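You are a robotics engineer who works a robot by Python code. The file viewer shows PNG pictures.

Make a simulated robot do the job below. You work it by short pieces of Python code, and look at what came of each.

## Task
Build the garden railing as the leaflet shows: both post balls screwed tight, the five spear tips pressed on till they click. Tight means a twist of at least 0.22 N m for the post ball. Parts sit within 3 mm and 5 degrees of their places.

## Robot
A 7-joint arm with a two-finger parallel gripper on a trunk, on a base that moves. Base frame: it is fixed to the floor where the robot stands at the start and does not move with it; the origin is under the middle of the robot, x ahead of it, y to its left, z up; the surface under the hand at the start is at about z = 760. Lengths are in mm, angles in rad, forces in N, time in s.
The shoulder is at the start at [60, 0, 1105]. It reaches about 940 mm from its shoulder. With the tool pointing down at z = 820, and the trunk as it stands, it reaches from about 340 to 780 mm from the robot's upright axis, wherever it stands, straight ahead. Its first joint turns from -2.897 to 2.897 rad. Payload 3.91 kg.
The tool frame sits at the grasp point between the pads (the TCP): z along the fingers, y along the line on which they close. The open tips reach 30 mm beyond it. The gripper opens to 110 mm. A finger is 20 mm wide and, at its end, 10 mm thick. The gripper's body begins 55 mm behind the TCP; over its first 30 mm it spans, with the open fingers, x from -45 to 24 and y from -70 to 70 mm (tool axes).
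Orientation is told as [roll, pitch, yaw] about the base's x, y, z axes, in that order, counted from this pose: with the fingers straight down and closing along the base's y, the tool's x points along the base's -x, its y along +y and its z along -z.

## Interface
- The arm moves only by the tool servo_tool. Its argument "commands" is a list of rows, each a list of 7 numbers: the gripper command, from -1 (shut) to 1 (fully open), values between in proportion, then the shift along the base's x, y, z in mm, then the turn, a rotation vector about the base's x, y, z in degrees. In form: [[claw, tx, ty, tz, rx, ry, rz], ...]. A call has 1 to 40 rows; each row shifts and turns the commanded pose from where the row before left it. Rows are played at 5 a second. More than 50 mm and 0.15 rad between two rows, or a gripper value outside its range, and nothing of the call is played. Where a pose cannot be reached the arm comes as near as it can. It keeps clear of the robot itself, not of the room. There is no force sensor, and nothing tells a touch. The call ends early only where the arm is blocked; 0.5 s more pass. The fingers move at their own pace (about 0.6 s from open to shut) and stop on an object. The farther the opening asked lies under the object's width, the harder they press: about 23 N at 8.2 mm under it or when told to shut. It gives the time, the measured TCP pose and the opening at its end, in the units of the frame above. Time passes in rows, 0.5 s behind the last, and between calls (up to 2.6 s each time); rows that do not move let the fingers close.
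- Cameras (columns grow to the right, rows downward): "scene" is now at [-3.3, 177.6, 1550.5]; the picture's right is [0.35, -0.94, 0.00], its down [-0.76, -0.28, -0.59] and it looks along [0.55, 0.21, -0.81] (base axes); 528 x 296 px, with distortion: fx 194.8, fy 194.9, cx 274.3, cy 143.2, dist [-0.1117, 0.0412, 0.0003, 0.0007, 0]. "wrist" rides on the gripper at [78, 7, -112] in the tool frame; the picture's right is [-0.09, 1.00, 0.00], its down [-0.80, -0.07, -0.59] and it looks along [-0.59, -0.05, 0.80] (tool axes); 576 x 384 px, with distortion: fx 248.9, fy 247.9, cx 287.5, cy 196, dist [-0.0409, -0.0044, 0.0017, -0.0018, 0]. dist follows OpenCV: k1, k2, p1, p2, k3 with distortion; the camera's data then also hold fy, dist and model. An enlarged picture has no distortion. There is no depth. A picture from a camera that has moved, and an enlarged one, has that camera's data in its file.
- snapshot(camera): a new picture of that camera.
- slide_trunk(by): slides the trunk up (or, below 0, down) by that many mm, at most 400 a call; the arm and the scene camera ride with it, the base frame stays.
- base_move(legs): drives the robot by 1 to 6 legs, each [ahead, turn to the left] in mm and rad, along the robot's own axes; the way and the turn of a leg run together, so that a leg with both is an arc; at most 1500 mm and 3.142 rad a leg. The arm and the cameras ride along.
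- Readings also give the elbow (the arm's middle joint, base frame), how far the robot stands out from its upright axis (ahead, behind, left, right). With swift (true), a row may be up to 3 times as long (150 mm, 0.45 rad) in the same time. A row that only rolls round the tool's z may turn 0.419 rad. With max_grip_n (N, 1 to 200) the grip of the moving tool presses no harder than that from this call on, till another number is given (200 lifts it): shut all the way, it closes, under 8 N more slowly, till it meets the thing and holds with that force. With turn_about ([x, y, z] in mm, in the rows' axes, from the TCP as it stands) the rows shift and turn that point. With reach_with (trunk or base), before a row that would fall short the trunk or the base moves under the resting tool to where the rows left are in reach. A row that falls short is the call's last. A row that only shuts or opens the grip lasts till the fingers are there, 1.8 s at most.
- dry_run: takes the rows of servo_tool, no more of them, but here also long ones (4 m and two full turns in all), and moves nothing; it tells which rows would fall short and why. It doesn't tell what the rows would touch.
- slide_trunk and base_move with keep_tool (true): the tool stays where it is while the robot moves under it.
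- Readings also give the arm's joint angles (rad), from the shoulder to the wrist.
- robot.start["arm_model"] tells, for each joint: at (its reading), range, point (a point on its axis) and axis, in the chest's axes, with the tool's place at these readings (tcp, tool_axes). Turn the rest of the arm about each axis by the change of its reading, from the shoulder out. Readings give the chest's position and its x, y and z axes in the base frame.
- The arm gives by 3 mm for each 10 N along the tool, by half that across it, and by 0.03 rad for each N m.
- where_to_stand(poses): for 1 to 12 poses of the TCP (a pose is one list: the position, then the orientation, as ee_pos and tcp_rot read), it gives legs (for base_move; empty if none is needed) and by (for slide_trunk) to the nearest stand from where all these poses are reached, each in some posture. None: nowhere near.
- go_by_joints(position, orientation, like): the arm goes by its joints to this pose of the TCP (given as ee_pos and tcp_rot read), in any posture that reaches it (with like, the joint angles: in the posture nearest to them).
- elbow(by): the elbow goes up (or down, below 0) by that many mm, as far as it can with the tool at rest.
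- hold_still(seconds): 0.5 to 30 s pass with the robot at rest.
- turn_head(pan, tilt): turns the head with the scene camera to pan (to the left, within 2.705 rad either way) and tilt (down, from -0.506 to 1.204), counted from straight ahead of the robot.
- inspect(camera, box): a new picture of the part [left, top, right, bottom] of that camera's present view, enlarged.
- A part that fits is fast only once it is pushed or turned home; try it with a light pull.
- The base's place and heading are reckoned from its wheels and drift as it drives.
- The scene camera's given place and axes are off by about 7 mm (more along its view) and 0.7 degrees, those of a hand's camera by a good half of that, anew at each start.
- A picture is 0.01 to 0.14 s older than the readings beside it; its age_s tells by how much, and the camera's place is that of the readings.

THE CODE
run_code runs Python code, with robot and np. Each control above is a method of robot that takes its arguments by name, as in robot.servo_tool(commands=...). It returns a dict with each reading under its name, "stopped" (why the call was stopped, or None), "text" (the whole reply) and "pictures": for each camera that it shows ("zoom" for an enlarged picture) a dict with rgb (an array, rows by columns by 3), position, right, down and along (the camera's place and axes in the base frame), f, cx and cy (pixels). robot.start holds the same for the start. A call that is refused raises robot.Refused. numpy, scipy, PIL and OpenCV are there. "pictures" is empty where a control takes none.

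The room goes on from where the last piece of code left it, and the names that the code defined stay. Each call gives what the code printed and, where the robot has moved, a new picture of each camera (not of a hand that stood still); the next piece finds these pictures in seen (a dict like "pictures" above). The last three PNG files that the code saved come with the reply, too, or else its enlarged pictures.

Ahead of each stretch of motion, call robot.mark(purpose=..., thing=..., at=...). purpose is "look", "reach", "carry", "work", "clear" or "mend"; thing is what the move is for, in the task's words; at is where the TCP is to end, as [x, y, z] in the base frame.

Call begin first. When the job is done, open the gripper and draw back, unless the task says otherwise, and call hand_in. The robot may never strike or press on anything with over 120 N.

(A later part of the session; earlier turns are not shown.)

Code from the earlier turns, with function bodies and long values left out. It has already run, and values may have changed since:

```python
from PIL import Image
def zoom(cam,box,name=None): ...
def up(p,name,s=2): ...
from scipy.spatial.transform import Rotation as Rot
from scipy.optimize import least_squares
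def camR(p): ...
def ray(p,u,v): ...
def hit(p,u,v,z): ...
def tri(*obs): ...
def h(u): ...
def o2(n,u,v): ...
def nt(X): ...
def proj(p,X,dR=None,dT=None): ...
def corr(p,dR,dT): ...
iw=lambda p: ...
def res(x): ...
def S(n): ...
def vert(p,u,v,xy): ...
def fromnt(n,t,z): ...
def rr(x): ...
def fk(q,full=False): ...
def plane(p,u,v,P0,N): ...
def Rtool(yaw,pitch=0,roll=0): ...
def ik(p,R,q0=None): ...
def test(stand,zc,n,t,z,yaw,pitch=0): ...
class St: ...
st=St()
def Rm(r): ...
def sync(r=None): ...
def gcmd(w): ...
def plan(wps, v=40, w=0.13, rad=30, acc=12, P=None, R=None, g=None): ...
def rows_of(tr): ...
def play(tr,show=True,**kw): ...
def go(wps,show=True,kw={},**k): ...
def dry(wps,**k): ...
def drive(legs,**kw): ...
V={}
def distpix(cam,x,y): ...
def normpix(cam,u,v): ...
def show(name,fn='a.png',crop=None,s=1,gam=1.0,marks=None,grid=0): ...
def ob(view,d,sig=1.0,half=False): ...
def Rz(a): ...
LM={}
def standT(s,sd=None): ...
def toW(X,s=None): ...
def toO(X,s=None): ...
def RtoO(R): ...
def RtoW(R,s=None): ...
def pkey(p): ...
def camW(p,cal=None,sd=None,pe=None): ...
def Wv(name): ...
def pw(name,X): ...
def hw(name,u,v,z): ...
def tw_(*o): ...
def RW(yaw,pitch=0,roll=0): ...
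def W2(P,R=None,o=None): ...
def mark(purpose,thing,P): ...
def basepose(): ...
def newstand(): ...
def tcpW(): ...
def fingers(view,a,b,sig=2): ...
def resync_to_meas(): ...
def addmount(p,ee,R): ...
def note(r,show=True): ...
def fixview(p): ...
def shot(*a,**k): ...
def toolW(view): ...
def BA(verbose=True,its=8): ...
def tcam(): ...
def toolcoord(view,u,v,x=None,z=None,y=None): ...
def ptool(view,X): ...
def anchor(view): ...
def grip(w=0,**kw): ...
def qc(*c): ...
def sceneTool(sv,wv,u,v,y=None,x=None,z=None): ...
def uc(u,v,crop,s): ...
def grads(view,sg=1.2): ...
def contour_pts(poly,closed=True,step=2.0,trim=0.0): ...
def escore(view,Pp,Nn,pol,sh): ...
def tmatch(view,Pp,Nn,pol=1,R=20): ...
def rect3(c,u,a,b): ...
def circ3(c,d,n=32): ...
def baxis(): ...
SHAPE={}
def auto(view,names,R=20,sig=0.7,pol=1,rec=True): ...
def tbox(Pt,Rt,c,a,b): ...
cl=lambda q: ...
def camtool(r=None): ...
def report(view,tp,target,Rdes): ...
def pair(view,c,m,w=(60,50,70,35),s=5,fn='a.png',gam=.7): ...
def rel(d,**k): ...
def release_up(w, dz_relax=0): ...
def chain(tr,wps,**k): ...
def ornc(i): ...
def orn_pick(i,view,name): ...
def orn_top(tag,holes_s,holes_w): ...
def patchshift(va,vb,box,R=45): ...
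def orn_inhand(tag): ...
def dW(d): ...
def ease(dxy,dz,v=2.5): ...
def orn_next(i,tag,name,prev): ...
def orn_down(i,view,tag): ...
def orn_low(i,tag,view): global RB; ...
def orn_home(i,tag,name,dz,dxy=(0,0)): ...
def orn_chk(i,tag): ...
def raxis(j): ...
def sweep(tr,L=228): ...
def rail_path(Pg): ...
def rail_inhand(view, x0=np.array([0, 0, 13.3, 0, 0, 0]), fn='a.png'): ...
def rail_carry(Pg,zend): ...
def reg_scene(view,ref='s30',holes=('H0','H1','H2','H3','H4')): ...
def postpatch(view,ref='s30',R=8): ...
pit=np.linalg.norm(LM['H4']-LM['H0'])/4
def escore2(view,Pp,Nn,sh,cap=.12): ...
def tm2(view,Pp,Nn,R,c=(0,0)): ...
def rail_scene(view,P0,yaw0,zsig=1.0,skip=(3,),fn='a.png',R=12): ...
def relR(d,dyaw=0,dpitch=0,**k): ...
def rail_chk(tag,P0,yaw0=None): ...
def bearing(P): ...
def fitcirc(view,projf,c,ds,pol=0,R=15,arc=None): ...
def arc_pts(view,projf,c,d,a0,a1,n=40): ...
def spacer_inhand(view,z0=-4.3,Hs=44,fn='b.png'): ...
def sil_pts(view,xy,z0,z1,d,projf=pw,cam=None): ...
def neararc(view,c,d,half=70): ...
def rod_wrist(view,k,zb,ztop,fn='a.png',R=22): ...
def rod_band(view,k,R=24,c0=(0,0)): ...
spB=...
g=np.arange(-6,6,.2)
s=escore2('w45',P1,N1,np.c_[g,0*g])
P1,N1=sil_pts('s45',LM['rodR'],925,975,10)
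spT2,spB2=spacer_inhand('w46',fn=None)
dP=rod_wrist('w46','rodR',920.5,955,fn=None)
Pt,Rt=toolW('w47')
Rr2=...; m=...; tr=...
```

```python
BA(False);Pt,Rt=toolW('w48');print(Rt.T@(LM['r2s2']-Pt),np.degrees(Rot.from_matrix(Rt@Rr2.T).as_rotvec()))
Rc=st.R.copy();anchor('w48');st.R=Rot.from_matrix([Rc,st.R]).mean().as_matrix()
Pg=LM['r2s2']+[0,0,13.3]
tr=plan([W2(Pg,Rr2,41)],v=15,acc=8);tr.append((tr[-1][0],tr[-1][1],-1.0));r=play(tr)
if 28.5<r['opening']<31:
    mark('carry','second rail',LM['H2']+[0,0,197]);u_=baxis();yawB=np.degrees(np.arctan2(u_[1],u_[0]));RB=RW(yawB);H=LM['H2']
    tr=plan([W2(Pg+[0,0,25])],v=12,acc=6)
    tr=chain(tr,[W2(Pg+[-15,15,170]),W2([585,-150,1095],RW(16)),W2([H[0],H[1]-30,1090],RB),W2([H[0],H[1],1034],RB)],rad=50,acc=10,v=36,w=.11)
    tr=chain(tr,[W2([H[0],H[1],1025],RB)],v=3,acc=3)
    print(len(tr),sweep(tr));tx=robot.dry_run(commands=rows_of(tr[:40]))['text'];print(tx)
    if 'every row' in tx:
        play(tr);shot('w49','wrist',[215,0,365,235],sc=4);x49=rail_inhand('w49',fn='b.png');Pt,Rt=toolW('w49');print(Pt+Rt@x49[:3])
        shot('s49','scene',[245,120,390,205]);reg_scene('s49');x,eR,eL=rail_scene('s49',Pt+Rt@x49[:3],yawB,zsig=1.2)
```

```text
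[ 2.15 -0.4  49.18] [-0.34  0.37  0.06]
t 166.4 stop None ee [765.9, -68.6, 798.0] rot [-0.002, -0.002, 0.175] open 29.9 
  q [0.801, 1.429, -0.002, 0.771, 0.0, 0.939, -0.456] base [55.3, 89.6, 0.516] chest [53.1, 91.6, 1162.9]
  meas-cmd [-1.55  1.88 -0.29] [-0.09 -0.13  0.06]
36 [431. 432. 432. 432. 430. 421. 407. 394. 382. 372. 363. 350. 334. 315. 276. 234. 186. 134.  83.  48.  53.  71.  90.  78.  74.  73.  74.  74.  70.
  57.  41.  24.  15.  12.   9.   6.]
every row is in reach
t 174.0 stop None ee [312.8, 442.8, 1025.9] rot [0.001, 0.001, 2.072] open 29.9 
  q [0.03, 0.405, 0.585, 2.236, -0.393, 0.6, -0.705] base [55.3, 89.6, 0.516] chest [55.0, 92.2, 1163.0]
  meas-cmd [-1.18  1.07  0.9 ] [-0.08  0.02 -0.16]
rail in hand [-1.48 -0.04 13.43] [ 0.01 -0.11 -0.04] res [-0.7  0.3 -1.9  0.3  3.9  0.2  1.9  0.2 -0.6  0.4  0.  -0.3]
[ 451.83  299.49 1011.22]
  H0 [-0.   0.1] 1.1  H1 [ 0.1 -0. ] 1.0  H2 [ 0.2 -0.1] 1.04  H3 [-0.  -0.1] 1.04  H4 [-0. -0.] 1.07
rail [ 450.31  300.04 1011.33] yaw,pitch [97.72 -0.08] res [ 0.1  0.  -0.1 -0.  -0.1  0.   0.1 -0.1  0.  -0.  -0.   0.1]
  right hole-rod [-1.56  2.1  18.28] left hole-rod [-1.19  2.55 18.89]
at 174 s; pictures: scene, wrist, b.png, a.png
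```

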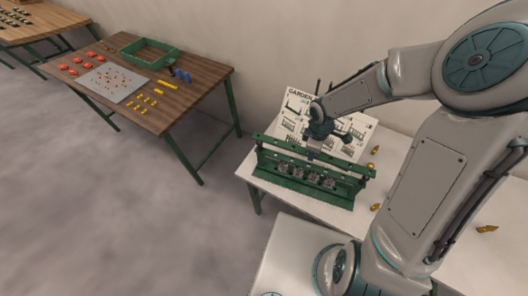

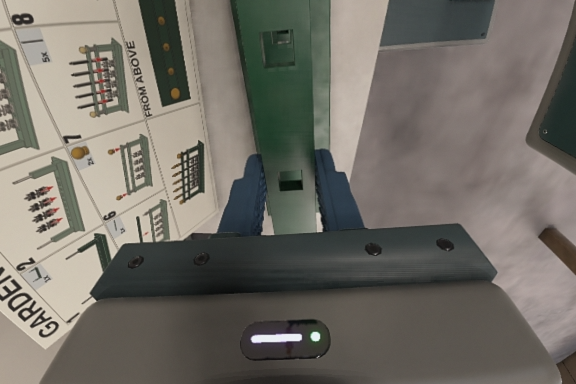

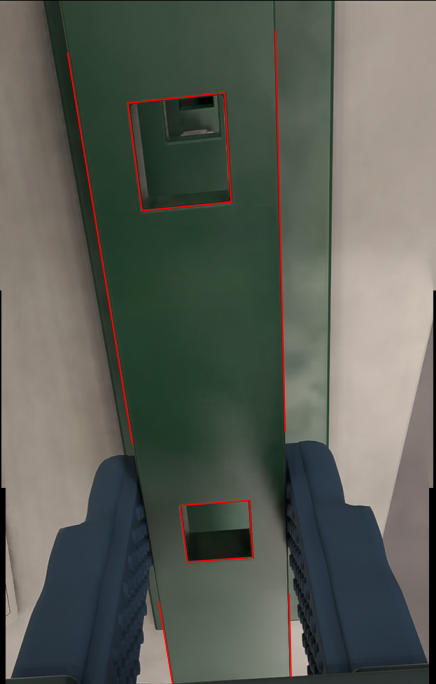

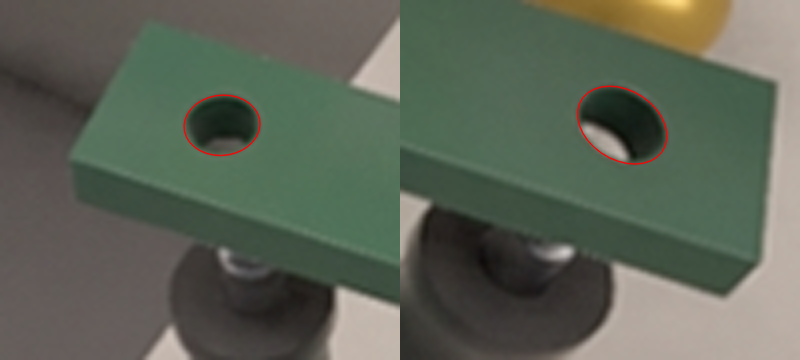

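```python
def rail_chk(tag,P0,yaw0=None,zsig=1.2):
    shot('s'+tag,'scene',[245,120,390,205]);reg_scene('s'+tag)
    return rail_scene('s'+tag,P0,yawB if yaw0 is None else yaw0,zsig=zsig)
ease([1.0,-1.8],-14.5,v=3)
x,eR,eL=rail_chk('50',x[:3]+[1.2,-2,-14.5])
```

```text
t 176.0 stop None ee [314.9, 440.2, 1011.7] rot [0.001, 0.001, 2.074] open 29.9 
  q [0.01, 0.435, 0.555, 2.246, -0.428, 0.564, -0.681] base [55.3, 89.6, 0.516] chest [55.0, 92.0, 1163.0]
  meas-cmd [-0.66 -0.21  1.2 ] [-0.08  0.02 -0.05]
  H0 [ 0.2 -0. ] 1.1  H1 [ 0.1 -0. ] 0.99  H2 [ 0.3 -0.2] 1.04  H3 [ 0.2 -0.2] 1.04  H4 [ 0.2 -0.2] 1.07
rail [450.93 297.76 996.97] yaw,pitch [97.76 -0.07] res [ 0.2 -0.  -0.1 -0.1 -0.2  0.1  0.1  0.1  0.1  0.  -0.  -0.1]
  right hole-rod [-0.78 -0.15  3.97] left hole-rod [-0.7   0.25  4.49]
at 176 s; pictures: scene, wrist, a.png
```

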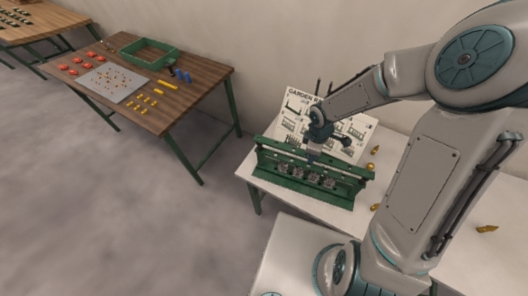

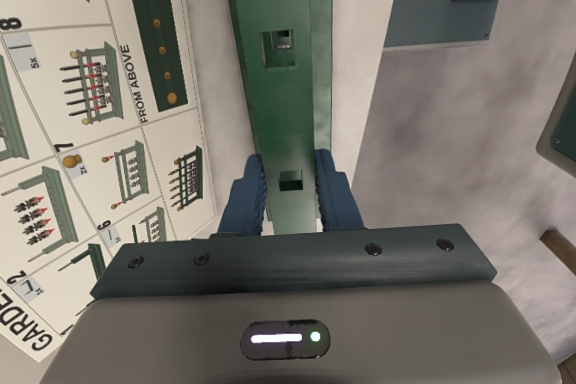

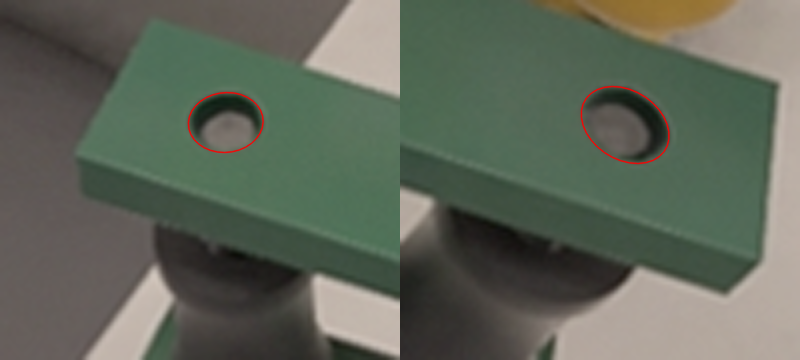

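```python
rel([0.35,0,-22],v=6,acc=3)
x,eR,eL=rail_chk('51',np.r_[LM['H2'][:2],976.5],zsig=2)
shot('w51','wrist',[215,0,365,235],sc=4);x51=rail_inhand('w51',x49,fn=None);Pt,Rt=toolW('w51');print(Pt+Rt@x51[:3],LM['H2'])
shot('w51b','wrist',[230,10,326,74]);show('w51b','b.png',s=1.5,gam=.7,marks=[pw('w51b',cl(SHAPE['H1'](LM['H1']))),pw('w51b',cl(SHAPE['H1'](np.r_[LM['H1'][:2],920.5]))),pw('w51b',cl(SHAPE['H1'](np.r_[LM['H1'][:2],976.5])))])
```

```text
t 177.3 stop None ee [315.6, 439.9, 998.5] rot [-0.006, 0.002, 2.073] open 29.9 
  q [-0.028, 0.466, 0.518, 2.25, -0.469, 0.524, -0.641] base [55.3, 89.6, 0.516] chest [52.4, 90.1, 1163.8]
  meas-cmd [-0.29 -0.63 10.  ] [ 0.07 -0.36 -0.11]
  H0 [-0.   0.1] 1.1  H1 [-0. -0.] 1.01  H2 [ 0.3 -0.1] 1.04  H3 [-0.  -0.2] 1.04  H4 [-0.  -0.1] 1.07
rail [451.78 298.1  982.65] yaw,pitch [98.13  0.86] res [-0.   0.6 -0.5 -0.4  0.2 -0.3  0.5  0.2  0.3  0.  -0.7 -0. ]
  right hole-rod [ 1.39  0.39 -6.95] left hole-rod [ -1.15   0.39 -13.22]
rail in hand [-1.83 -0.1  13.69] [0.02 0.57 0.1 ] res [-0.4  1.  -2.4  0.7  2.1  0.6  2.   1.  -3.   1.3  0.7 -3.1]
[451.36 298.91 983.62] [451.81 297.95 792.5 ]
at 177 s; pictures: scene, wrist, a.png, b.png
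```

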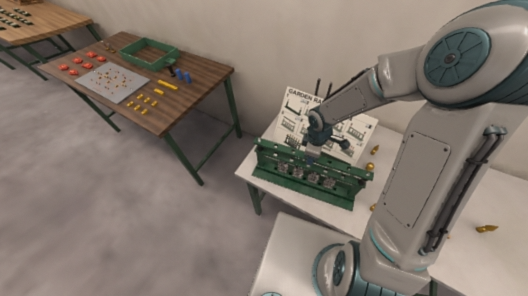

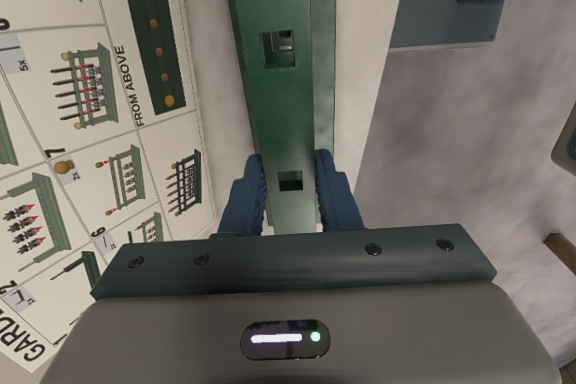

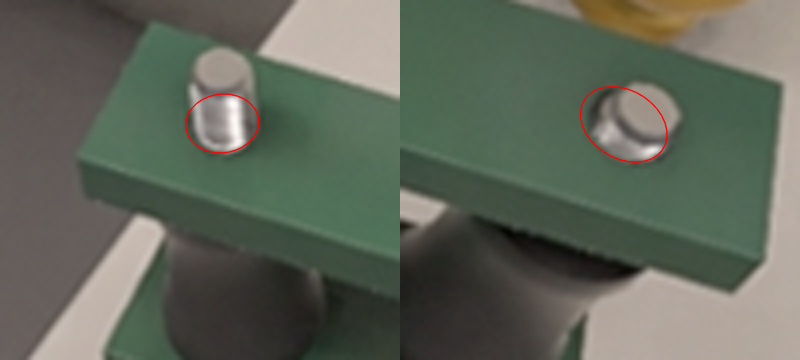

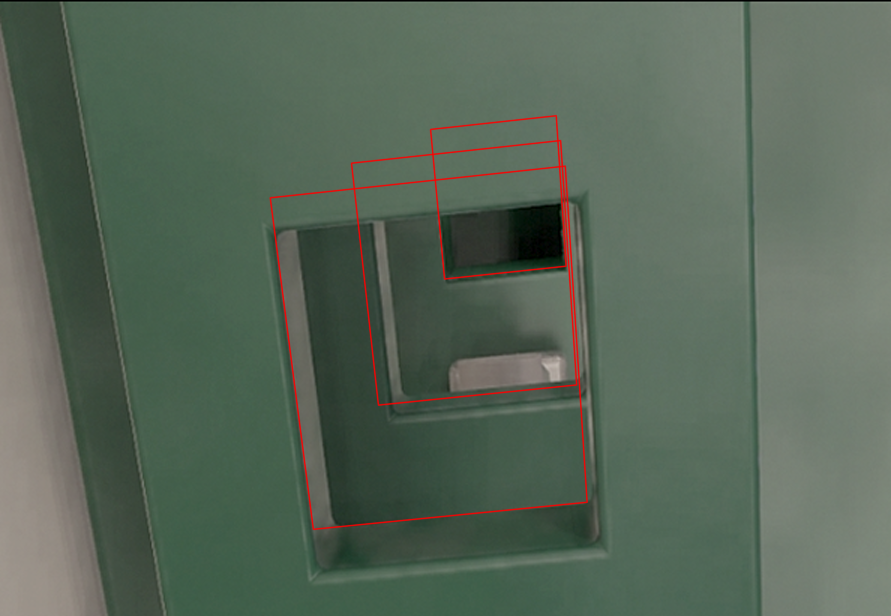

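```python
show('s51','a.png',s=1.3,gam=.8)
c=pw('s51',LM['rodR']);show('s51','b.png',crop=(c[0]-130,c[1]-40,c[0]+50,c[1]+110),s=5,gam=.55,marks=[pw('s51',cl(circ3(np.r_[LM['rodR'][:2],z],27.75))) for z in (920.5,964.5)])
c=pw('s51',LM['rodL']);show('s51','c.png',crop=(c[0]-60,c[1]-30,c[0]+70,c[1]+120),s=5,gam=.55,marks=[pw('s51',cl(circ3(np.r_[LM['rodL'][:2],z],27.75))) for z in (920.5,964.5)])
```

```text
at 177 s; pictures: a.png, b.png, c.png
```

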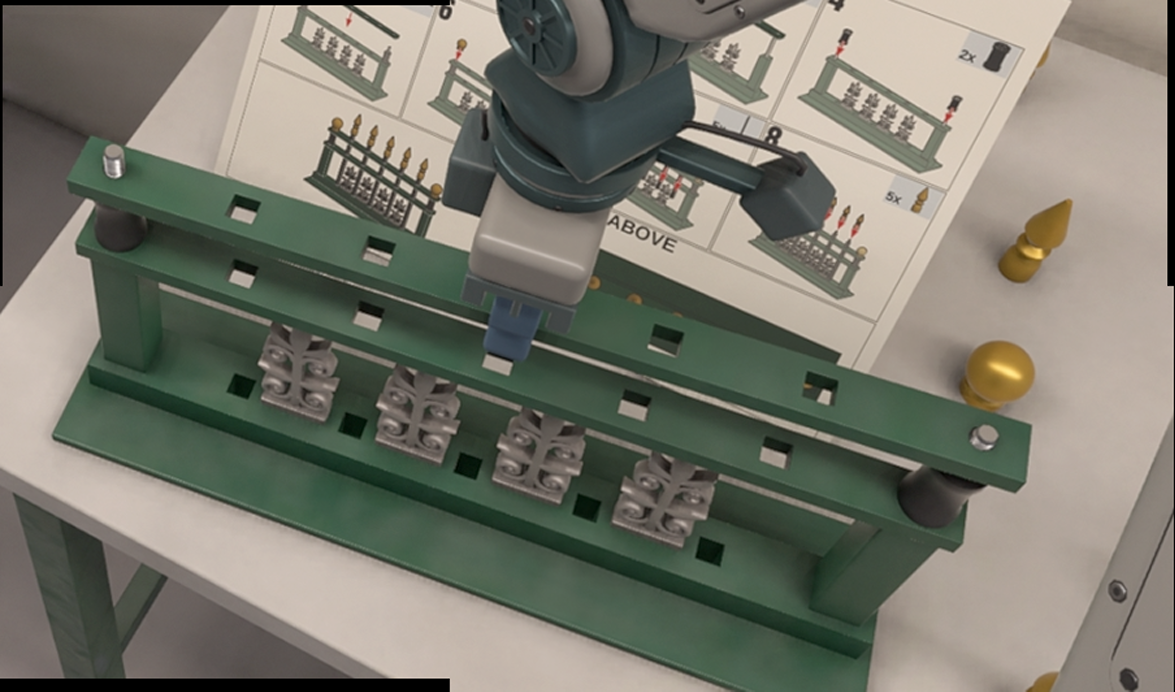

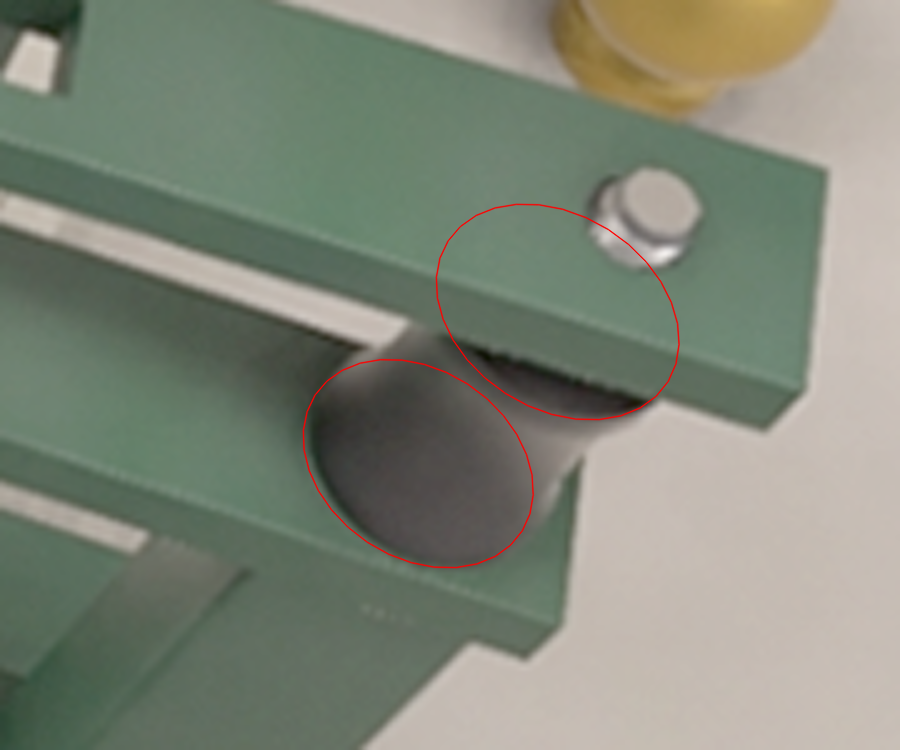

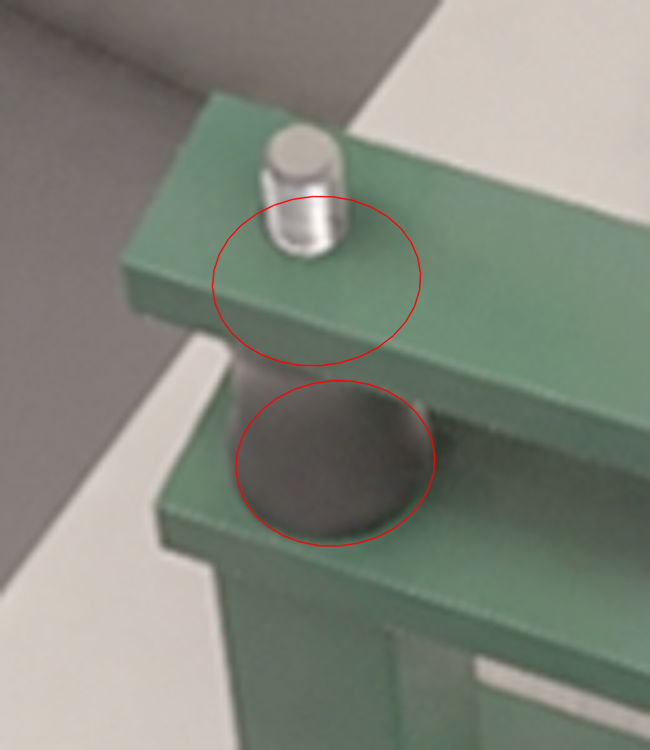

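```python
def rail_edges(view,x0,sig=(3,3,1.5,.02,.02),fn='a.png',skip=(3,)):
    # fit with square holes, long top edges and the ends
    def segs(x):
        Rr=Rz(x[3])@Rot.from_rotvec([0,x[4],0]).as_matrix();f=lambda X:x[:3]+np.array(X,float)@Rr.T;S_=[]
        for i in range(1,6):
            if i in skip: continue
            q=f(rect3(np.array([(i-3)*pit,0,0.]),[1,0],14.6,14.6));S_+=[(q[j],q[(j+1)%4]) for j in range(4)]
        for s in(-1,1):
            S_+=[tuple(f([[s*226.3,-13,0],[s*226.3,13,0]])),tuple(f([[s*222,-15,0],[s*160,-15,0]]))]
        S_+=[tuple(f([[-226.3,13,-12],[-226.3,-13,-12]]))][:0]
        return S_,f
    x=np.array(x0,float)
    for it,Rr_ in enumerate((5,2.5,1.5)):
        L=[]
        for a,b in segs(x)[0]:
            Pp,Nn=contour_pts(pw(view,[a,b]),False,1.,.12);g=np.arange(-Rr_,Rr_+.01,.1);s=escore2(view,Pp,Nn,g[:,None]*Nn[0]);L.append(Pp.mean(0)+g[s.argmax()]*Nn[0])
        def f(x):
            r=[]
            for (a,b),p in zip(segs(x)[0],L):
                A,B=pw(view,[a,b]);d=(B-A)/np.linalg.norm(B-A);r.append((d[0]*(p-A)[1]-d[1]*(p-A)[0])/.5)
            return np.r_[r,(x-x0)/sig]
        s=least_squares(f,x,loss='cauchy');x=s.x
    S_,f=segs(x);hR,hL=f([[-3*pit,0,0],[3*pit,0,0]])
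    print('rail',x[:3],np.degrees(x[3:]),'res',(s.fun[:-5]*.5).round(1));print(' right hole-rod',hR-LM['rodR'],'left',hL-LM['rodL'])
    ims=[]
    for H_ in(hL,hR):
        c=pw(view,H_);ims.append(show(view,None,crop=(int(c[0])-55,int(c[1])-30,int(c[0])+45,int(c[1])+50),s=5,gam=.75,marks=[pw(view,[a,b]) for a,b in S_]+[pw(view,cl(circ3(H_,11.8)))]))
    if fn: Image.fromarray(np.hstack([a[:min(b.shape[0] for b in ims)] for a in ims])).save(fn)
    return x,hR-LM['rodR'],hL-LM['rodL']
x51s=rail_edges('s51',np.r_[LM['H2'][:2],983,np.radians(yawB),np.radians(1.75)],sig=(3,3,.7,.02,.003))
for k in('rodR','rodL'): print(k,fitcirc('s51',pw,LM[k],[8.2],-1,3)[2]-pw('s51',LM[k]),fitcirc('s30',pw,LM[k],[8.2],0,1)[2]-pw('s30',LM[k]))
```

```text
rail [451.44 298.49 982.91] [97.53  1.74] res [-0.3 -1.  -0.4  0.2 -0.3 -0.9  0.1 -1.6 -0.3 -0.1 -0.3 -0.3 -0.3  0.  -0.3 -0.5  0.4  0.2 -0.7 -0.1]
 right hole-rod [-1.13  0.56 -3.45] left [  0.68   1.   -16.21]
rodR [ 1.3 -0.8] [0.2 2. ]
rodL [-0.3 -1.2] [-0.9 -0.9]
at 177 s; pictures: a.png
```

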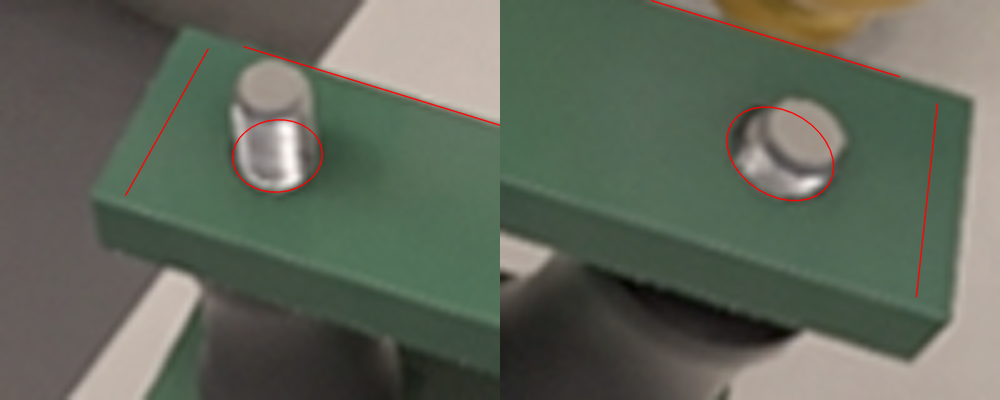

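```python
mark('mend','second rail',LM['H2']+[0,0,197])
p1=st.P+[0,0,9.5];p2=p1+dW([0.6,-0.7,0]);R2=Rz(np.radians(0.2))@st.R
tr=plan([(p1,)],v=5,acc=4);tr=tr+[(p2,R2,-1.0),(p2,R2,-1.0)];tr=chain(tr,[(p2+[0,0,-9.5],)],v=3,acc=2);play(tr)
shot('s52','scene',[245,120,390,205]);reg_scene('s52')
x,eR,eL=rail_scene('s52',np.r_[LM['H2'][:2],977],yawB,zsig=2)
```

```text
t 179.3 stop None ee [315.8, 439.6, 998.5] rot [-0.004, -0.003, 2.073] open 29.9 
  q [-0.021, 0.468, 0.522, 2.248, -0.466, 0.525, -0.648] base [55.3, 89.6, 0.516] chest [52.2, 90.2, 1163.7]
  meas-cmd [-0.9 -0.5 10. ] [ 0.26 -0.12 -0.31]
  H0 [-0. -0.] 1.09  H1 [-0. -0.] 1.01  H2 [ 0.3 -0.1] 1.03  H3 [-0.1 -0.1] 1.02  H4 [-0.1 -0.1] 1.08
rail [451.76 297.79 982.83] yaw,pitch [98.18  0.79] res [-0.1  0.7 -0.5 -0.4  0.3 -0.3  0.5  0.2  0.1  0.  -0.3 -0. ]
  right hole-rod [ 1.56  0.1  -7.02] left hole-rod [ -1.36   0.05 -12.81]
at 179 s; pictures: scene, wrist, a.png
```

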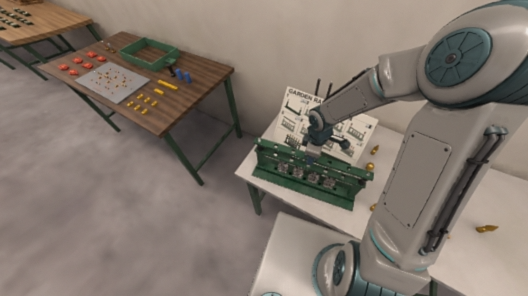

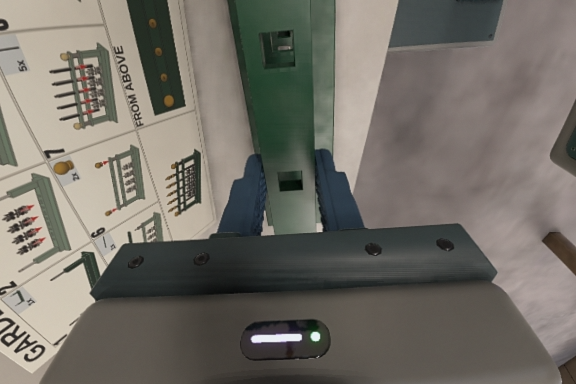

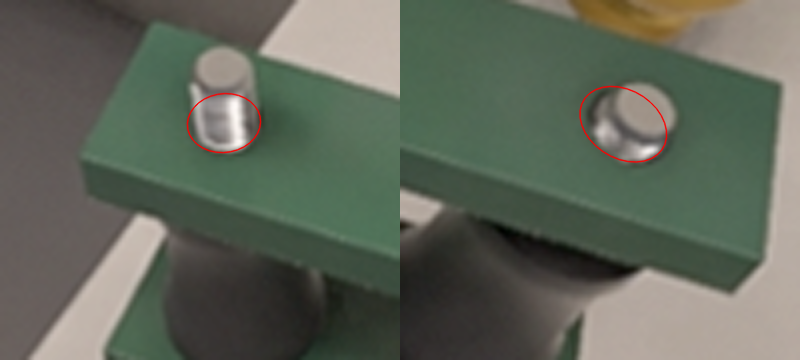

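```python
rel([0,0,19.5],v=6,acc=4)
shot('s53','scene',[245,120,390,205]);reg_scene('s53')
x,eR,eL=rail_scene('s53',np.r_[LM['H2'][:2],994],yawB,zsig=1.2,fn='b.png')
shot('w53','wrist',[215,0,365,235],sc=4);x53=rail_inhand('w53',x49,fn=None);Pt,Rt=toolW('w53');print(Pt+Rt@x53[:3],np.degrees(Rot.from_matrix(Rt@RB.T).as_rotvec()))
```

```text
t 180.5 stop None ee [315.5, 440.7, 1009.5] rot [0.002, -0.001, 2.074] open 29.9 
  q [0.007, 0.44, 0.55, 2.244, -0.431, 0.56, -0.679] base [55.3, 89.6, 0.516] chest [53.3, 91.7, 1162.2]
  meas-cmd [-1.2  0.6  1.5] [-0.01  0.13 -0.25]
  H0 [-0.   0.2] 1.1  H1 [0.1 0.2] 1.01  H2 [ 0.1 -0. ] 1.04  H3 [-0. -0.] 1.04  H4 [-0.   0.1] 1.06
rail [451.97 297.52 994.76] yaw,pitch [98.01  1.25] res [-0.   0.  -0.4 -0.   0.2  0.2  0.4 -0.1  0.2 -0.3 -0.4  0.3]
  right hole-rod [ 1.14 -0.23  6.59] left hole-rod [-0.51 -0.16 -2.56]
rail in hand [-1.9  -0.04 13.61] [0.03 0.58 0.  ] res [-1.   0.7 -1.9  1.1  1.9  0.6  1.6  0.7 -3.4  1.7  0.1 -0.3]
[451.37 297.04 995.6 ] [-0.07  0.16 -0.17]
at 180 s; pictures: scene, wrist, b.png
```

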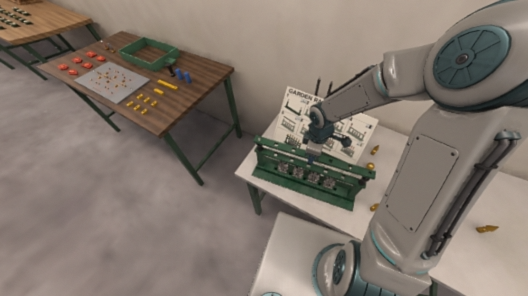

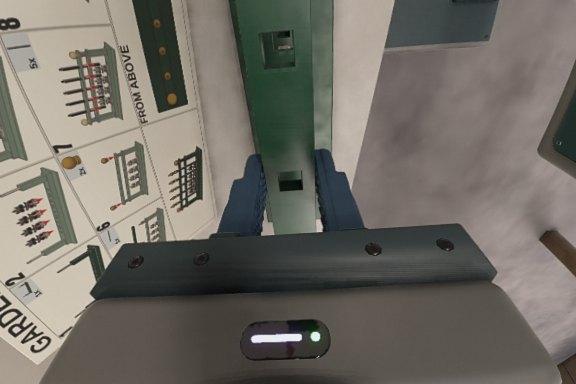

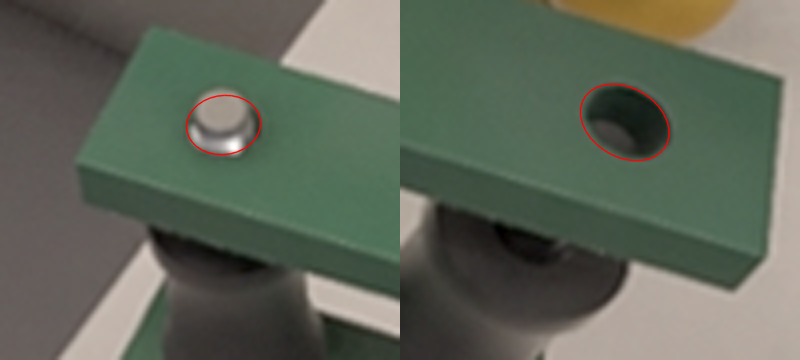

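```python
def rail_fit(view,x0,sig=(3,3,1.2,.02,.02),fn='a.png',skip=(3,),ends=(0,6)):
    x0=np.array(x0,float)
    def mod(x):
        Rr=Rz(x[3])@Rot.from_rotvec([0,x[4],0]).as_matrix();f=lambda X:x[:3]+np.array(X,float)@Rr.T;S_=[]
        for i in range(1,6):
            if i in skip: continue
            q=f(rect3(np.array([(i-3)*pit,0,0.]),[1,0],14.6,14.6));S_+=[(q[j],q[(j+1)%4]) for j in range(4)]
        for s in(-1,1): S_+=[tuple(f([[s*EL,-13,0],[s*EL,13,0]])),tuple(f([[s*226,-15,0],[s*165,-15,0]]))]
        return S_,f
    x=x0.copy()
    for Rr_ in(4,2,1.5):
        L=[]
        for a,b in mod(x)[0]:
            Pp,Nn=contour_pts(pw(view,[a,b]),False,1.,.12);g=np.arange(-Rr_,Rr_+.01,.1);s=escore2(view,Pp,Nn,g[:,None]*Nn[0]);L.append(Pp.mean(0)+g[s.argmax()]*Nn[0])
        def f(x):
            r=[]
            for (a,b),p in zip(mod(x)[0],L):
                A,B=pw(view,[a,b]);d=(B-A)/np.linalg.norm(B-A);r.append((d[0]*(p-A)[1]-d[1]*(p-A)[0])/.4)
            return np.r_[r,(x-x0)/sig]
        s=least_squares(f,x,loss='cauchy');x=s.x
    S_,f=mod(x);hR,hL=f([[-3*pit,0,0],[3*pit,0,0]])
    print(view,'rail',x[:3],np.degrees(x[3:]),'res',(s.fun[-9:-5]*.4).round(1),' right',hR-LM['rodR'],'left',hL-LM['rodL'])
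    if fn:
        ims=[]
        for H_ in(hL,hR):
            c=pw(view,H_);ims.append(show(view,None,crop=(int(c[0])-55,int(c[1])-30,int(c[0])+45,int(c[1])+50),s=5,gam=.75,marks=[pw(view,[a,b]) for a,b in S_]+[pw(view,cl(circ3(H_,11.8)))]))
        Image.fromarray(np.hstack([a[:min(b.shape[0] for b in ims)] for a in ims])).save(fn)
    return x,hR-LM['rodR'],hL-LM['rodL']
EL=230.3;yb=np.radians(yawB);H=LM['H2']
for v_,z,p in [('s35',1007.8,0),('s36',996,0),('s37',920.5,0),('s49',1011.3,0),('s50',997,0),('s51',983,1.74),('s52',983,1.74)]: rail_fit(v_,np.r_[H[:2]+([0,2] if v_ in('s35','s49') else 0),z,yb,np.radians(p)],fn=None)
xf=rail_fit('s53',np.r_[H[:2],995,yb,np.radians(1.6)])
```

```text
s35 rail [ 451.22  299.68 1007.39] [97.93 -0.17] res [ 0.1  0.  -0.  -0.1]  right [ 0.13  1.84 14.01] left [-0.99  2.08 15.29]
s36 rail [451.96 297.52 995.72] [98.13 -0.45] res [ 0.   0.  -0.1 -0. ]  right [ 1.6  -0.2   1.31] left [-0.98 -0.18  4.65]
s37 rail [452.27 297.57 920.26] [97.91 -0.2 ] res [ 0.3  0.  -0.3 -0. ]  right [  1.11  -0.28 -73.23] left [  0.13  -0.02 -71.74]
s49 rail [ 450.47  300.15 1010.89] [97.76 -0.09] res [ 0.  0. -0. -0.]  right [-1.25  2.23 17.8 ] left [-1.11  2.64 18.49]
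s50 rail [450.96 297.89 996.83] [97.77 -0.05] res [ 0.1 -0.  -0.   0. ]  right [-0.74 -0.04  3.89] left [-0.64  0.38  4.27]
s51 rail [451.15 298.2  983.36] [97.79  1.35] res [ 0.   0.2  0.  -0.1]  right [-0.46  0.35 -4.44] left [ -0.55   0.62 -14.32]
s52 rail [451.21 298.08 983.32] [97.71  1.46] res [ 0.   0.2  0.  -0.1]  right [-0.72  0.2  -4.07] left [ -0.18   0.53 -14.78]
s53 rail [451.81 297.57 994.76] [97.92  1.52] res [ 0.  -0.  -0.1  0. ]  right [ 0.65 -0.2   7.58] left [-0.33 -0.09 -3.54]
at 180 s; pictures: a.png
```

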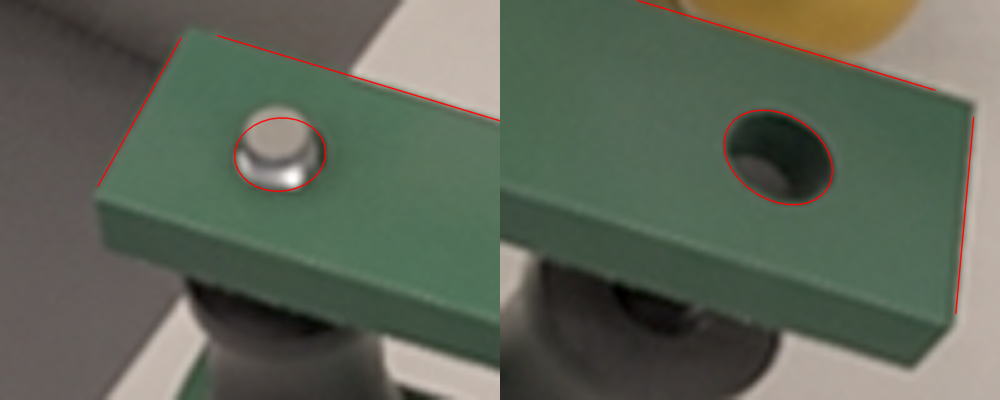

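```python
def rotP(dpitch,dyaw=0): return Rot.from_rotvec(RtoO(np.eye(3))@(Rz(np.radians(yawB))@[0,np.radians(dpitch),0])).as_matrix()@Rz(np.radians(dyaw))@st.R
mark('work','second rail',LM['H2']+[0,0,197])
R2=rotP(-1.5);p1=st.P+dW([0.1,-0.4,-4])
tr=plan([(p1,R2)],v=2.5,acc=2,w=.012);tr=chain(tr,[(p1+[0,0,-8],)],v=2.5,acc=2);play(tr)
shot('s54','scene',[245,120,390,205]);reg_scene('s54')
xf=rail_fit('s54',np.r_[H[:2],983,yb,np.radians(0.3)])
```

```text
t 182.4 stop None ee [315.8, 440.3, 998.8] rot [-0.001, -0.023, 2.074] open 29.9 
  q [0.009, 0.463, 0.538, 2.26, -0.445, 0.506, -0.681] base [55.3, 89.6, 0.516] chest [53.5, 91.8, 1162.3]
  meas-cmd [-1.14  0.54  2.8 ] [-0.13 -0.13 -0.25]
  H0 [-0.1 -0.1] 1.09  H1 [-0.1 -0.1] 0.99  H2 [ 0.1 -0.2] 1.04  H3 [-0.1 -0.2] 1.04  H4 [-0.  -0.1] 1.06
s54 rail [451.75 296.99 983.21] [97.94  0.11] res [ 0.1  0.  -0.  -0. ]  right [ 0.68 -0.85 -9.16] left [-0.49 -0.61 -9.91]
at 182 s; pictures: scene, wrist, a.png
```

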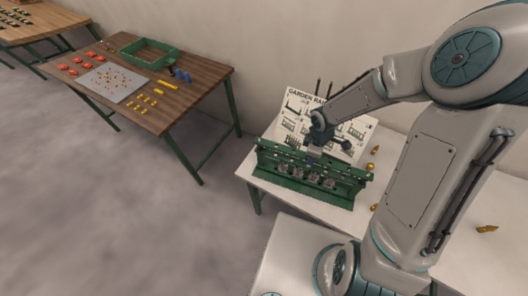

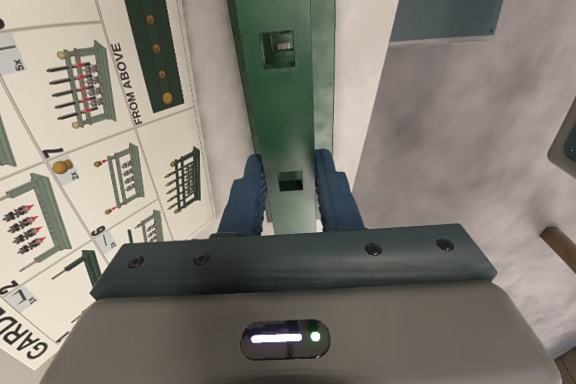

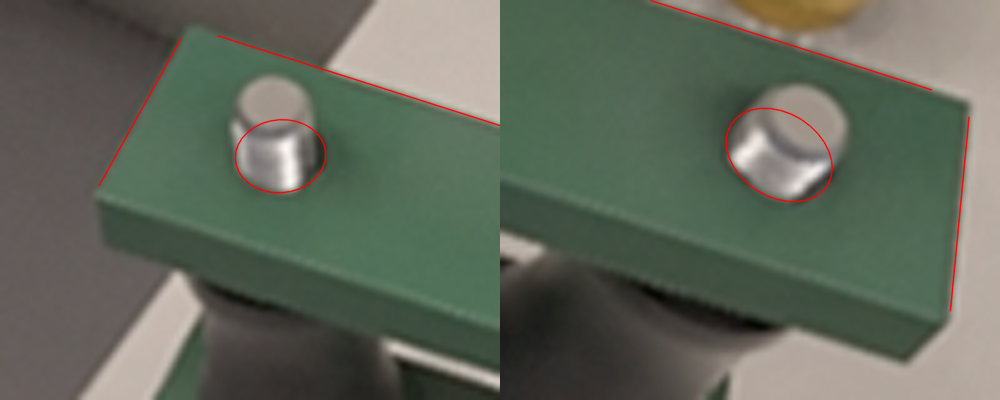

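```python
R2=Rz(np.radians(-0.1))@st.R;p1=st.P+dW([0,.55,-3])
tr=plan([(p1,R2)],v=2.5,acc=2);tr=chain(tr,[(p1+[0,0,-4.8],)],v=2.5,acc=2);play(tr)
shot('s55','scene',[245,120,390,205]);reg_scene('s55')
xf=rail_fit('s55',np.r_[H[:2],976.5,yb,0])
shot('w55b','wrist',[230,10,326,74]);show('w55b','b.png',s=1.5,gam=.7,marks=[pw('w55b',cl(SHAPE['H1'](LM['H1']))),pw('w55b',cl(SHAPE['H1'](np.r_[LM['H1'][:2],920.5]))),pw('w55b',cl(SHAPE['H1'](np.r_[LM['H1'][:2],976.5])))])
```

```text
t 183.6 stop None ee [316.1, 441.2, 990.5] rot [-0.001, -0.027, 2.075] open 29.9 
  q [0.0, 0.478, 0.527, 2.262, -0.457, 0.487, -0.672] base [55.3, 89.6, 0.516] chest [53.2, 91.7, 1162.4]
  meas-cmd [-0.64  0.93  2.3 ] [ 0.07 -0.02 -0.09]
  H0 [-0.1 -0. ] 1.09  H1 [-0.1 -0. ] 1.01  H2 [-0.  -0.1] 1.04  H3 [-0.2 -0.1] 1.04  H4 [-0.2 -0. ] 1.06
s55 rail [451.99 297.58 977.44] [98.02 -0.34] res [ 0.1  0.  -0.   0. ]  right [  1.22  -0.21 -16.58] left [ -0.55  -0.06 -14.04]
at 184 s; pictures: scene, wrist, a.png, b.png
```

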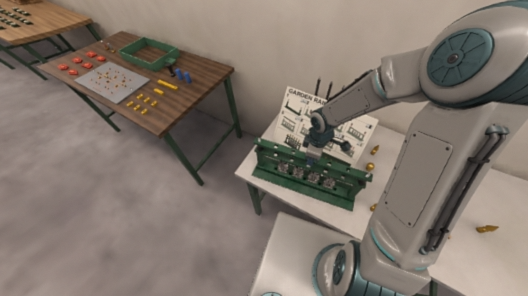

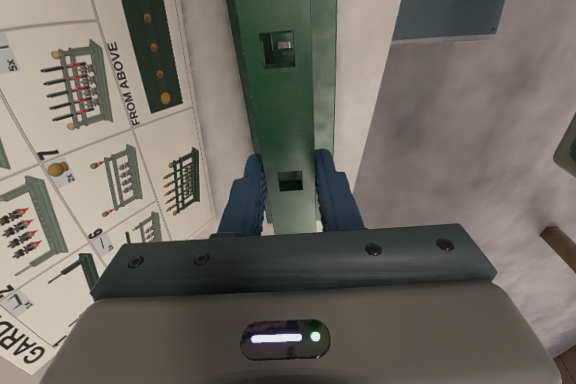

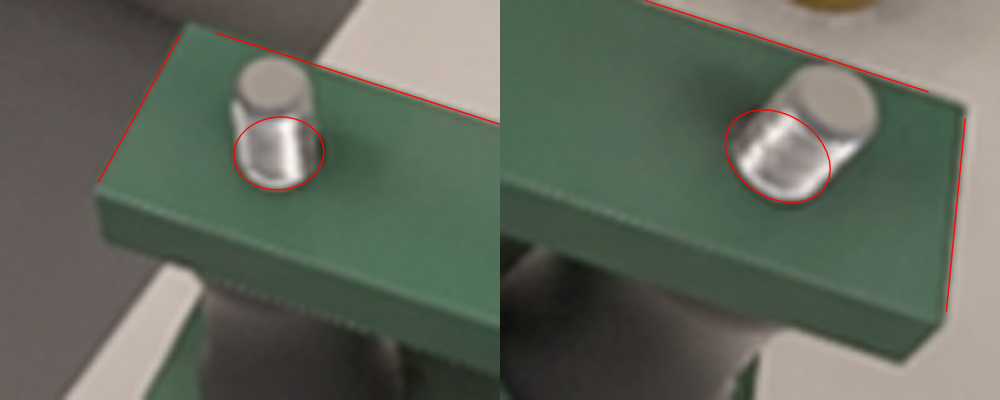

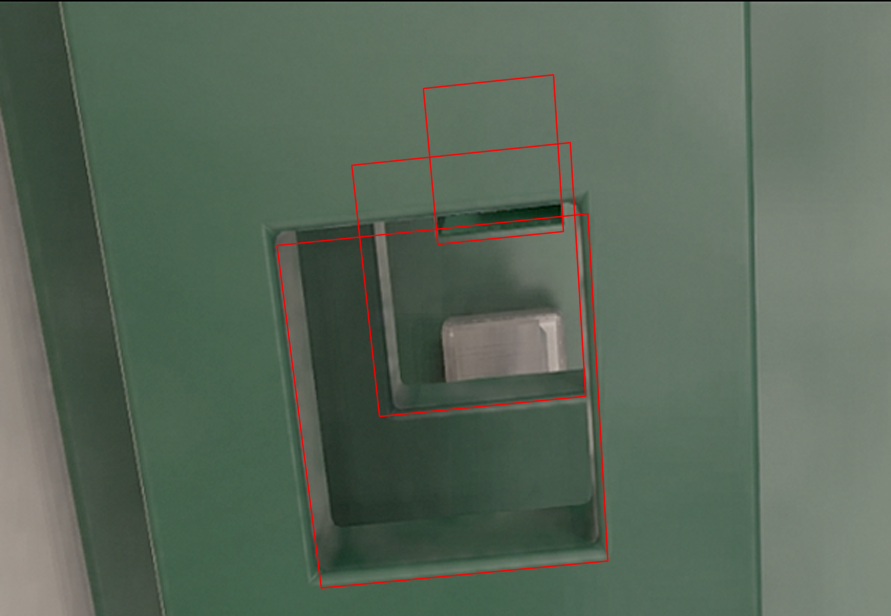

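```python
def hole_off(view,z,idx,R=3):
    out={}
    u_=baxis();v_=np.array([u_[1],-u_[0],0])
    for i in idx:
        c=np.r_[LM['H%d'%i][:2],z];poly=pw(view,rect3(c,u_,14.6,14.6))
        if poly.min()<0 or poly[:,0].max()>V[view]['rgb'].shape[1]: continue
        sh,s=tm2(view,*contour_pts(poly,step=1,trim=.1),R);d=hw(view,*(pw(view,c)+sh),z)-c;out[i]=(round(float(d@v_),2),round(float(d@u_),2))
    return out
print('lower s55',hole_off('s55',920.5,[0,1,3,4]));print('lower s54',hole_off('s54',920.5,[0,1,3,4]));print('lower s40',hole_off('s40',920.5,[3,4]),'s45',hole_off('s45',920.5,[0]),'s37',hole_off('s37',920.5,[0,1,3,4]))
print('lower w45b',hole_off('w45b',920.5,[1],R=12))
for z in(976.5,977.5): print('top s55',z,hole_off('s55',z,[0,1,3,4]))
```

```text
lower s55 {0: (-0.95, 0.34), 1: (-1.0, 0.76), 3: (-0.88, 0.13), 4: (-1.0, 0.34)}
lower s54 {0: (-0.9, 0.41), 1: (-0.99, 0.76), 3: (-0.91, -0.02), 4: (-0.95, 0.44)}
lower s40 {3: (-1.08, 0.2), 4: (-1.0, 0.56)} s45 {0: (-0.93, 0.47)} s37 {0: (0.3, -0.39), 1: (0.19, -0.09), 3: (0.25, -0.84), 4: (0.23, -0.35)}
lower w45b {1: (-0.54, 0.77)}
top s55 976.5 {0: (0.71, -0.54), 1: (0.64, -0.11), 3: (0.71, 0.04), 4: (0.73, 0.07)}
top s55 977.5 {0: (0.06, -0.34), 1: (0.0, 0.0), 3: (0.12, -0.09), 4: (0.07, -0.18)}
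at 184 s; pictures: none, as the robot has not moved
```

```python
R2=rotP(0.2,-0.08);p1=st.P+[0,0,2.2];p2=p1+dW([-.8,.25,0])
play([(p1,R2,-1.),(p2,R2,-1.),(p2,R2,-1.),(p2+[0,0,-1.5],R2,-1.),(p2+[0,0,-3.2],R2,-1.)])
shot('s56','scene',[245,120,390,205]);reg_scene('s56')
xf=rail_fit('s56',np.r_[H[:2],976.5,yb,0],fn=None);print('top',hole_off('s56',976.5,[0,1,3,4]),'lower',hole_off('s56',920.5,[0,1,3,4]))
shot('w56b','wrist',[230,10,326,74]);show('w56b','b.png',s=1.5,gam=.7,marks=[pw('w56b',cl(SHAPE['H1'](LM['H1']))),pw('w56b',cl(SHAPE['H1'](np.r_[LM['H1'][:2],920.5]))),pw('w56b',cl(SHAPE['H1'](np.r_[LM['H1'][:2],976.5])))])
```

```text
t 184.8 stop None ee [315.8, 440.7, 990.6] rot [-0.001, -0.026, 2.074] open 29.9 
  q [-0.003, 0.476, 0.524, 2.262, -0.459, 0.489, -0.667] base [55.3, 89.6, 0.516] chest [53.2, 91.6, 1162.4]
  meas-cmd [-0.1   0.48  3.4 ] [ 0.19  0.05 -0.07]
  H0 [ 0.2 -0.1] 1.09  H1 [ 0.2 -0.1] 1.0  H2 [ 0.3 -0.2] 1.04  H3 [ 0.1 -0.2] 1.02  H4 [ 0.1 -0.2] 1.06
s56 rail [451.76 297.22 977.21] [98.01 -0.36] res [ 0.1  0.1 -0.  -0. ]  right [  0.95  -0.58 -16.88] left [ -0.74  -0.42 -14.19]
top {0: (0.24, -0.79), 1: (0.16, -0.4), 3: (0.35, -0.28), 4: (0.36, -0.28)} lower {0: (-0.88, 0.54), 1: (-0.97, 0.7), 3: (-0.91, 0.19), 4: (-1.0, 0.34)}
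at 185 s; pictures: scene, wrist, b.png
```

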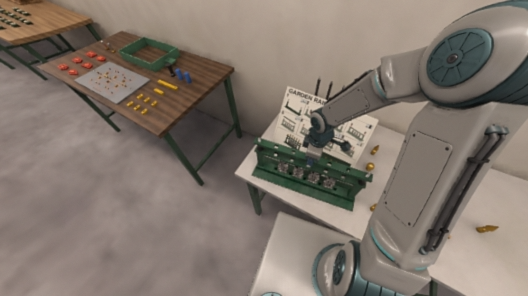

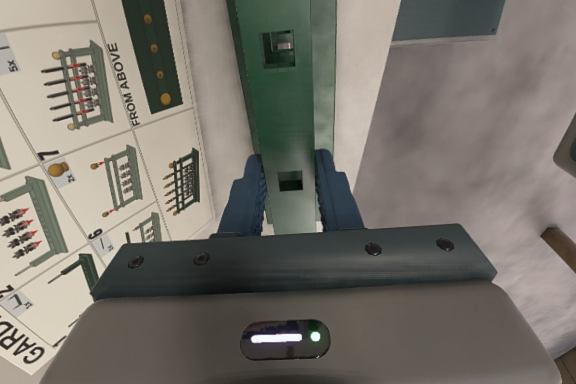

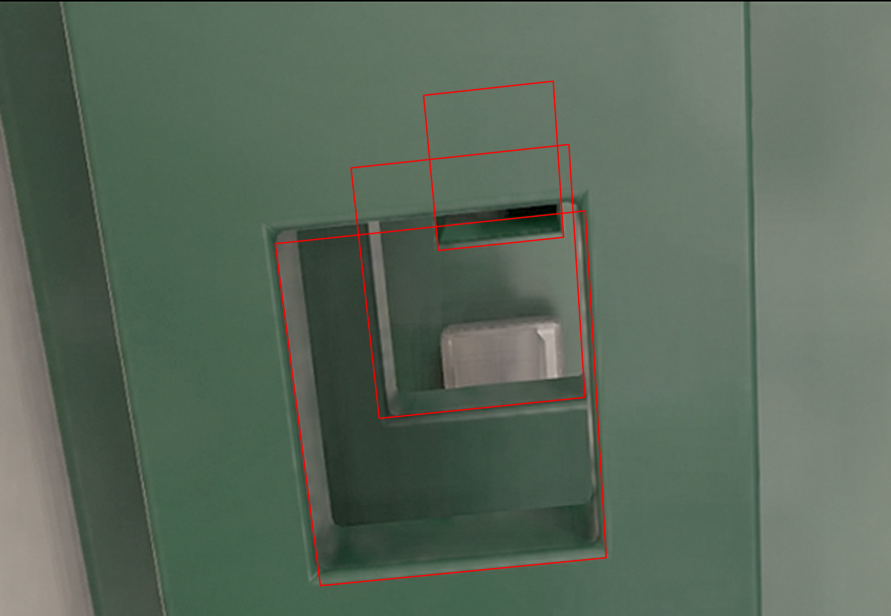

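```python
def sph_pts(view,c,r,tool=False,a0=0,a1=360,n=120):
    o=tcam()[1] if tool else camW(V[view])[1];Rc=tcam()[0] if tool else camW(V[view])[0];pf=ptool if tool else pw
    e=np.array(c,float)-o;L=np.linalg.norm(e);e/=L;a=np.cross(Rc[:,1],e);a/=np.linalg.norm(a);b=np.cross(e,a);t=np.radians(np.linspace(a0,a1,n,endpoint=False))
    Q=pf(view,c-e*r*r/L+r*np.sqrt(1-(r/L)**2)*(np.outer(np.cos(t),a)+np.outer(np.sin(t),b)));N=Q-pf(view,np.array(c,float));return Q,N/np.linalg.norm(N,axis=1)[:,None]
def fitball(view,c,rs,tool=False,R=25,**k):
    pf=ptool if tool else pw;best=None
    for r in rs:
        Q,N=sph_pts(view,c,r,tool,**k);sh,s=tm2(view,Q,N,R)
        if best is None or s>best[0]: best=(s,r,pf(view,np.array(c,float))+sh,Q+sh)
    return best
mark('clear','second rail',LM['H2']+[0,0,300])
p1=st.P+[0,0,2.6];p2=p1+dW([-.2,1.0,0]);tr=[(p1,st.R,-1.),(p2,st.R,-1.),(p2,st.R,-1.),(p2,st.R,gcmd(48)),(p2,st.R,gcmd(50))]
Pb=LM['ball2'];Rb=RW(90);P0=toW(p2)
tr=chain(tr,[W2(P0+[0,0,85]),W2([590,30,1080],Rb),W2(Pb+[0,-8,230],Rb),W2(Pb+[0,0,62],Rb)],rad=40,acc=15);tr=chain(tr,[W2(Pb+[0,0,55],Rb)],v=4,acc=4)
tx=robot.dry_run(commands=rows_of(tr))['text'];print(len(tr),tx)
if 'every row' in tx:
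    play(tr[:8],False);mark('reach','post ball',Pb+[0,0,10]);play(tr[8:])
    shot('w57','wrist',[240,85,336,185]);b=fitball('w57',LM['ball2'],np.arange(17,19.1,.25));print(b[:3]);show('w57','a.png',marks=[b[3]],s=.7)
    shot('s57','scene',[245,120,390,205]);reg_scene('s57');print('top',hole_off('s57',976.5,range(5)),'lower',hole_off('s57',920.5,range(5)));show('s57','b.png')
```

```text
26 every row is in reach
t 190.9 stop None ee [610.8, 281.2, 842.6] rot [0.003, -0.003, 1.937] open 50.2 
  q [0.422, 1.005, 0.284, 1.691, -0.497, 0.518, -1.241] base [55.3, 89.6, 0.516] chest [53.5, 91.6, 1161.8]
  meas-cmd [ 1.38 -0.58  1.1 ] [ 0.1   0.22 -0.12]
(np.float64(1.4655080936567446), np.float64(18.75), array([293.  , 391.32]))
  H0 [ 0.1 -0. ] 1.09  H1 [ 0.1 -0. ] 1.0  H2 [ 0.2 -0.1] 1.03  H3 [ 0.1 -0.1] 1.02  H4 [ 0.1 -0.1] 1.06
top {0: (-0.45, 0.05), 1: (-0.59, 0.55), 2: (-0.58, 0.29), 3: (-0.56, 0.61), 4: (-0.55, 0.55)} lower {0: (-0.84, 0.61), 1: (-0.99, 0.76), 2: (-0.99, 0.27), 3: (-1.01, 0.02), 4: (-0.93, 0.37)}
at 191 s; pictures: scene, wrist, a.png, b.png
```

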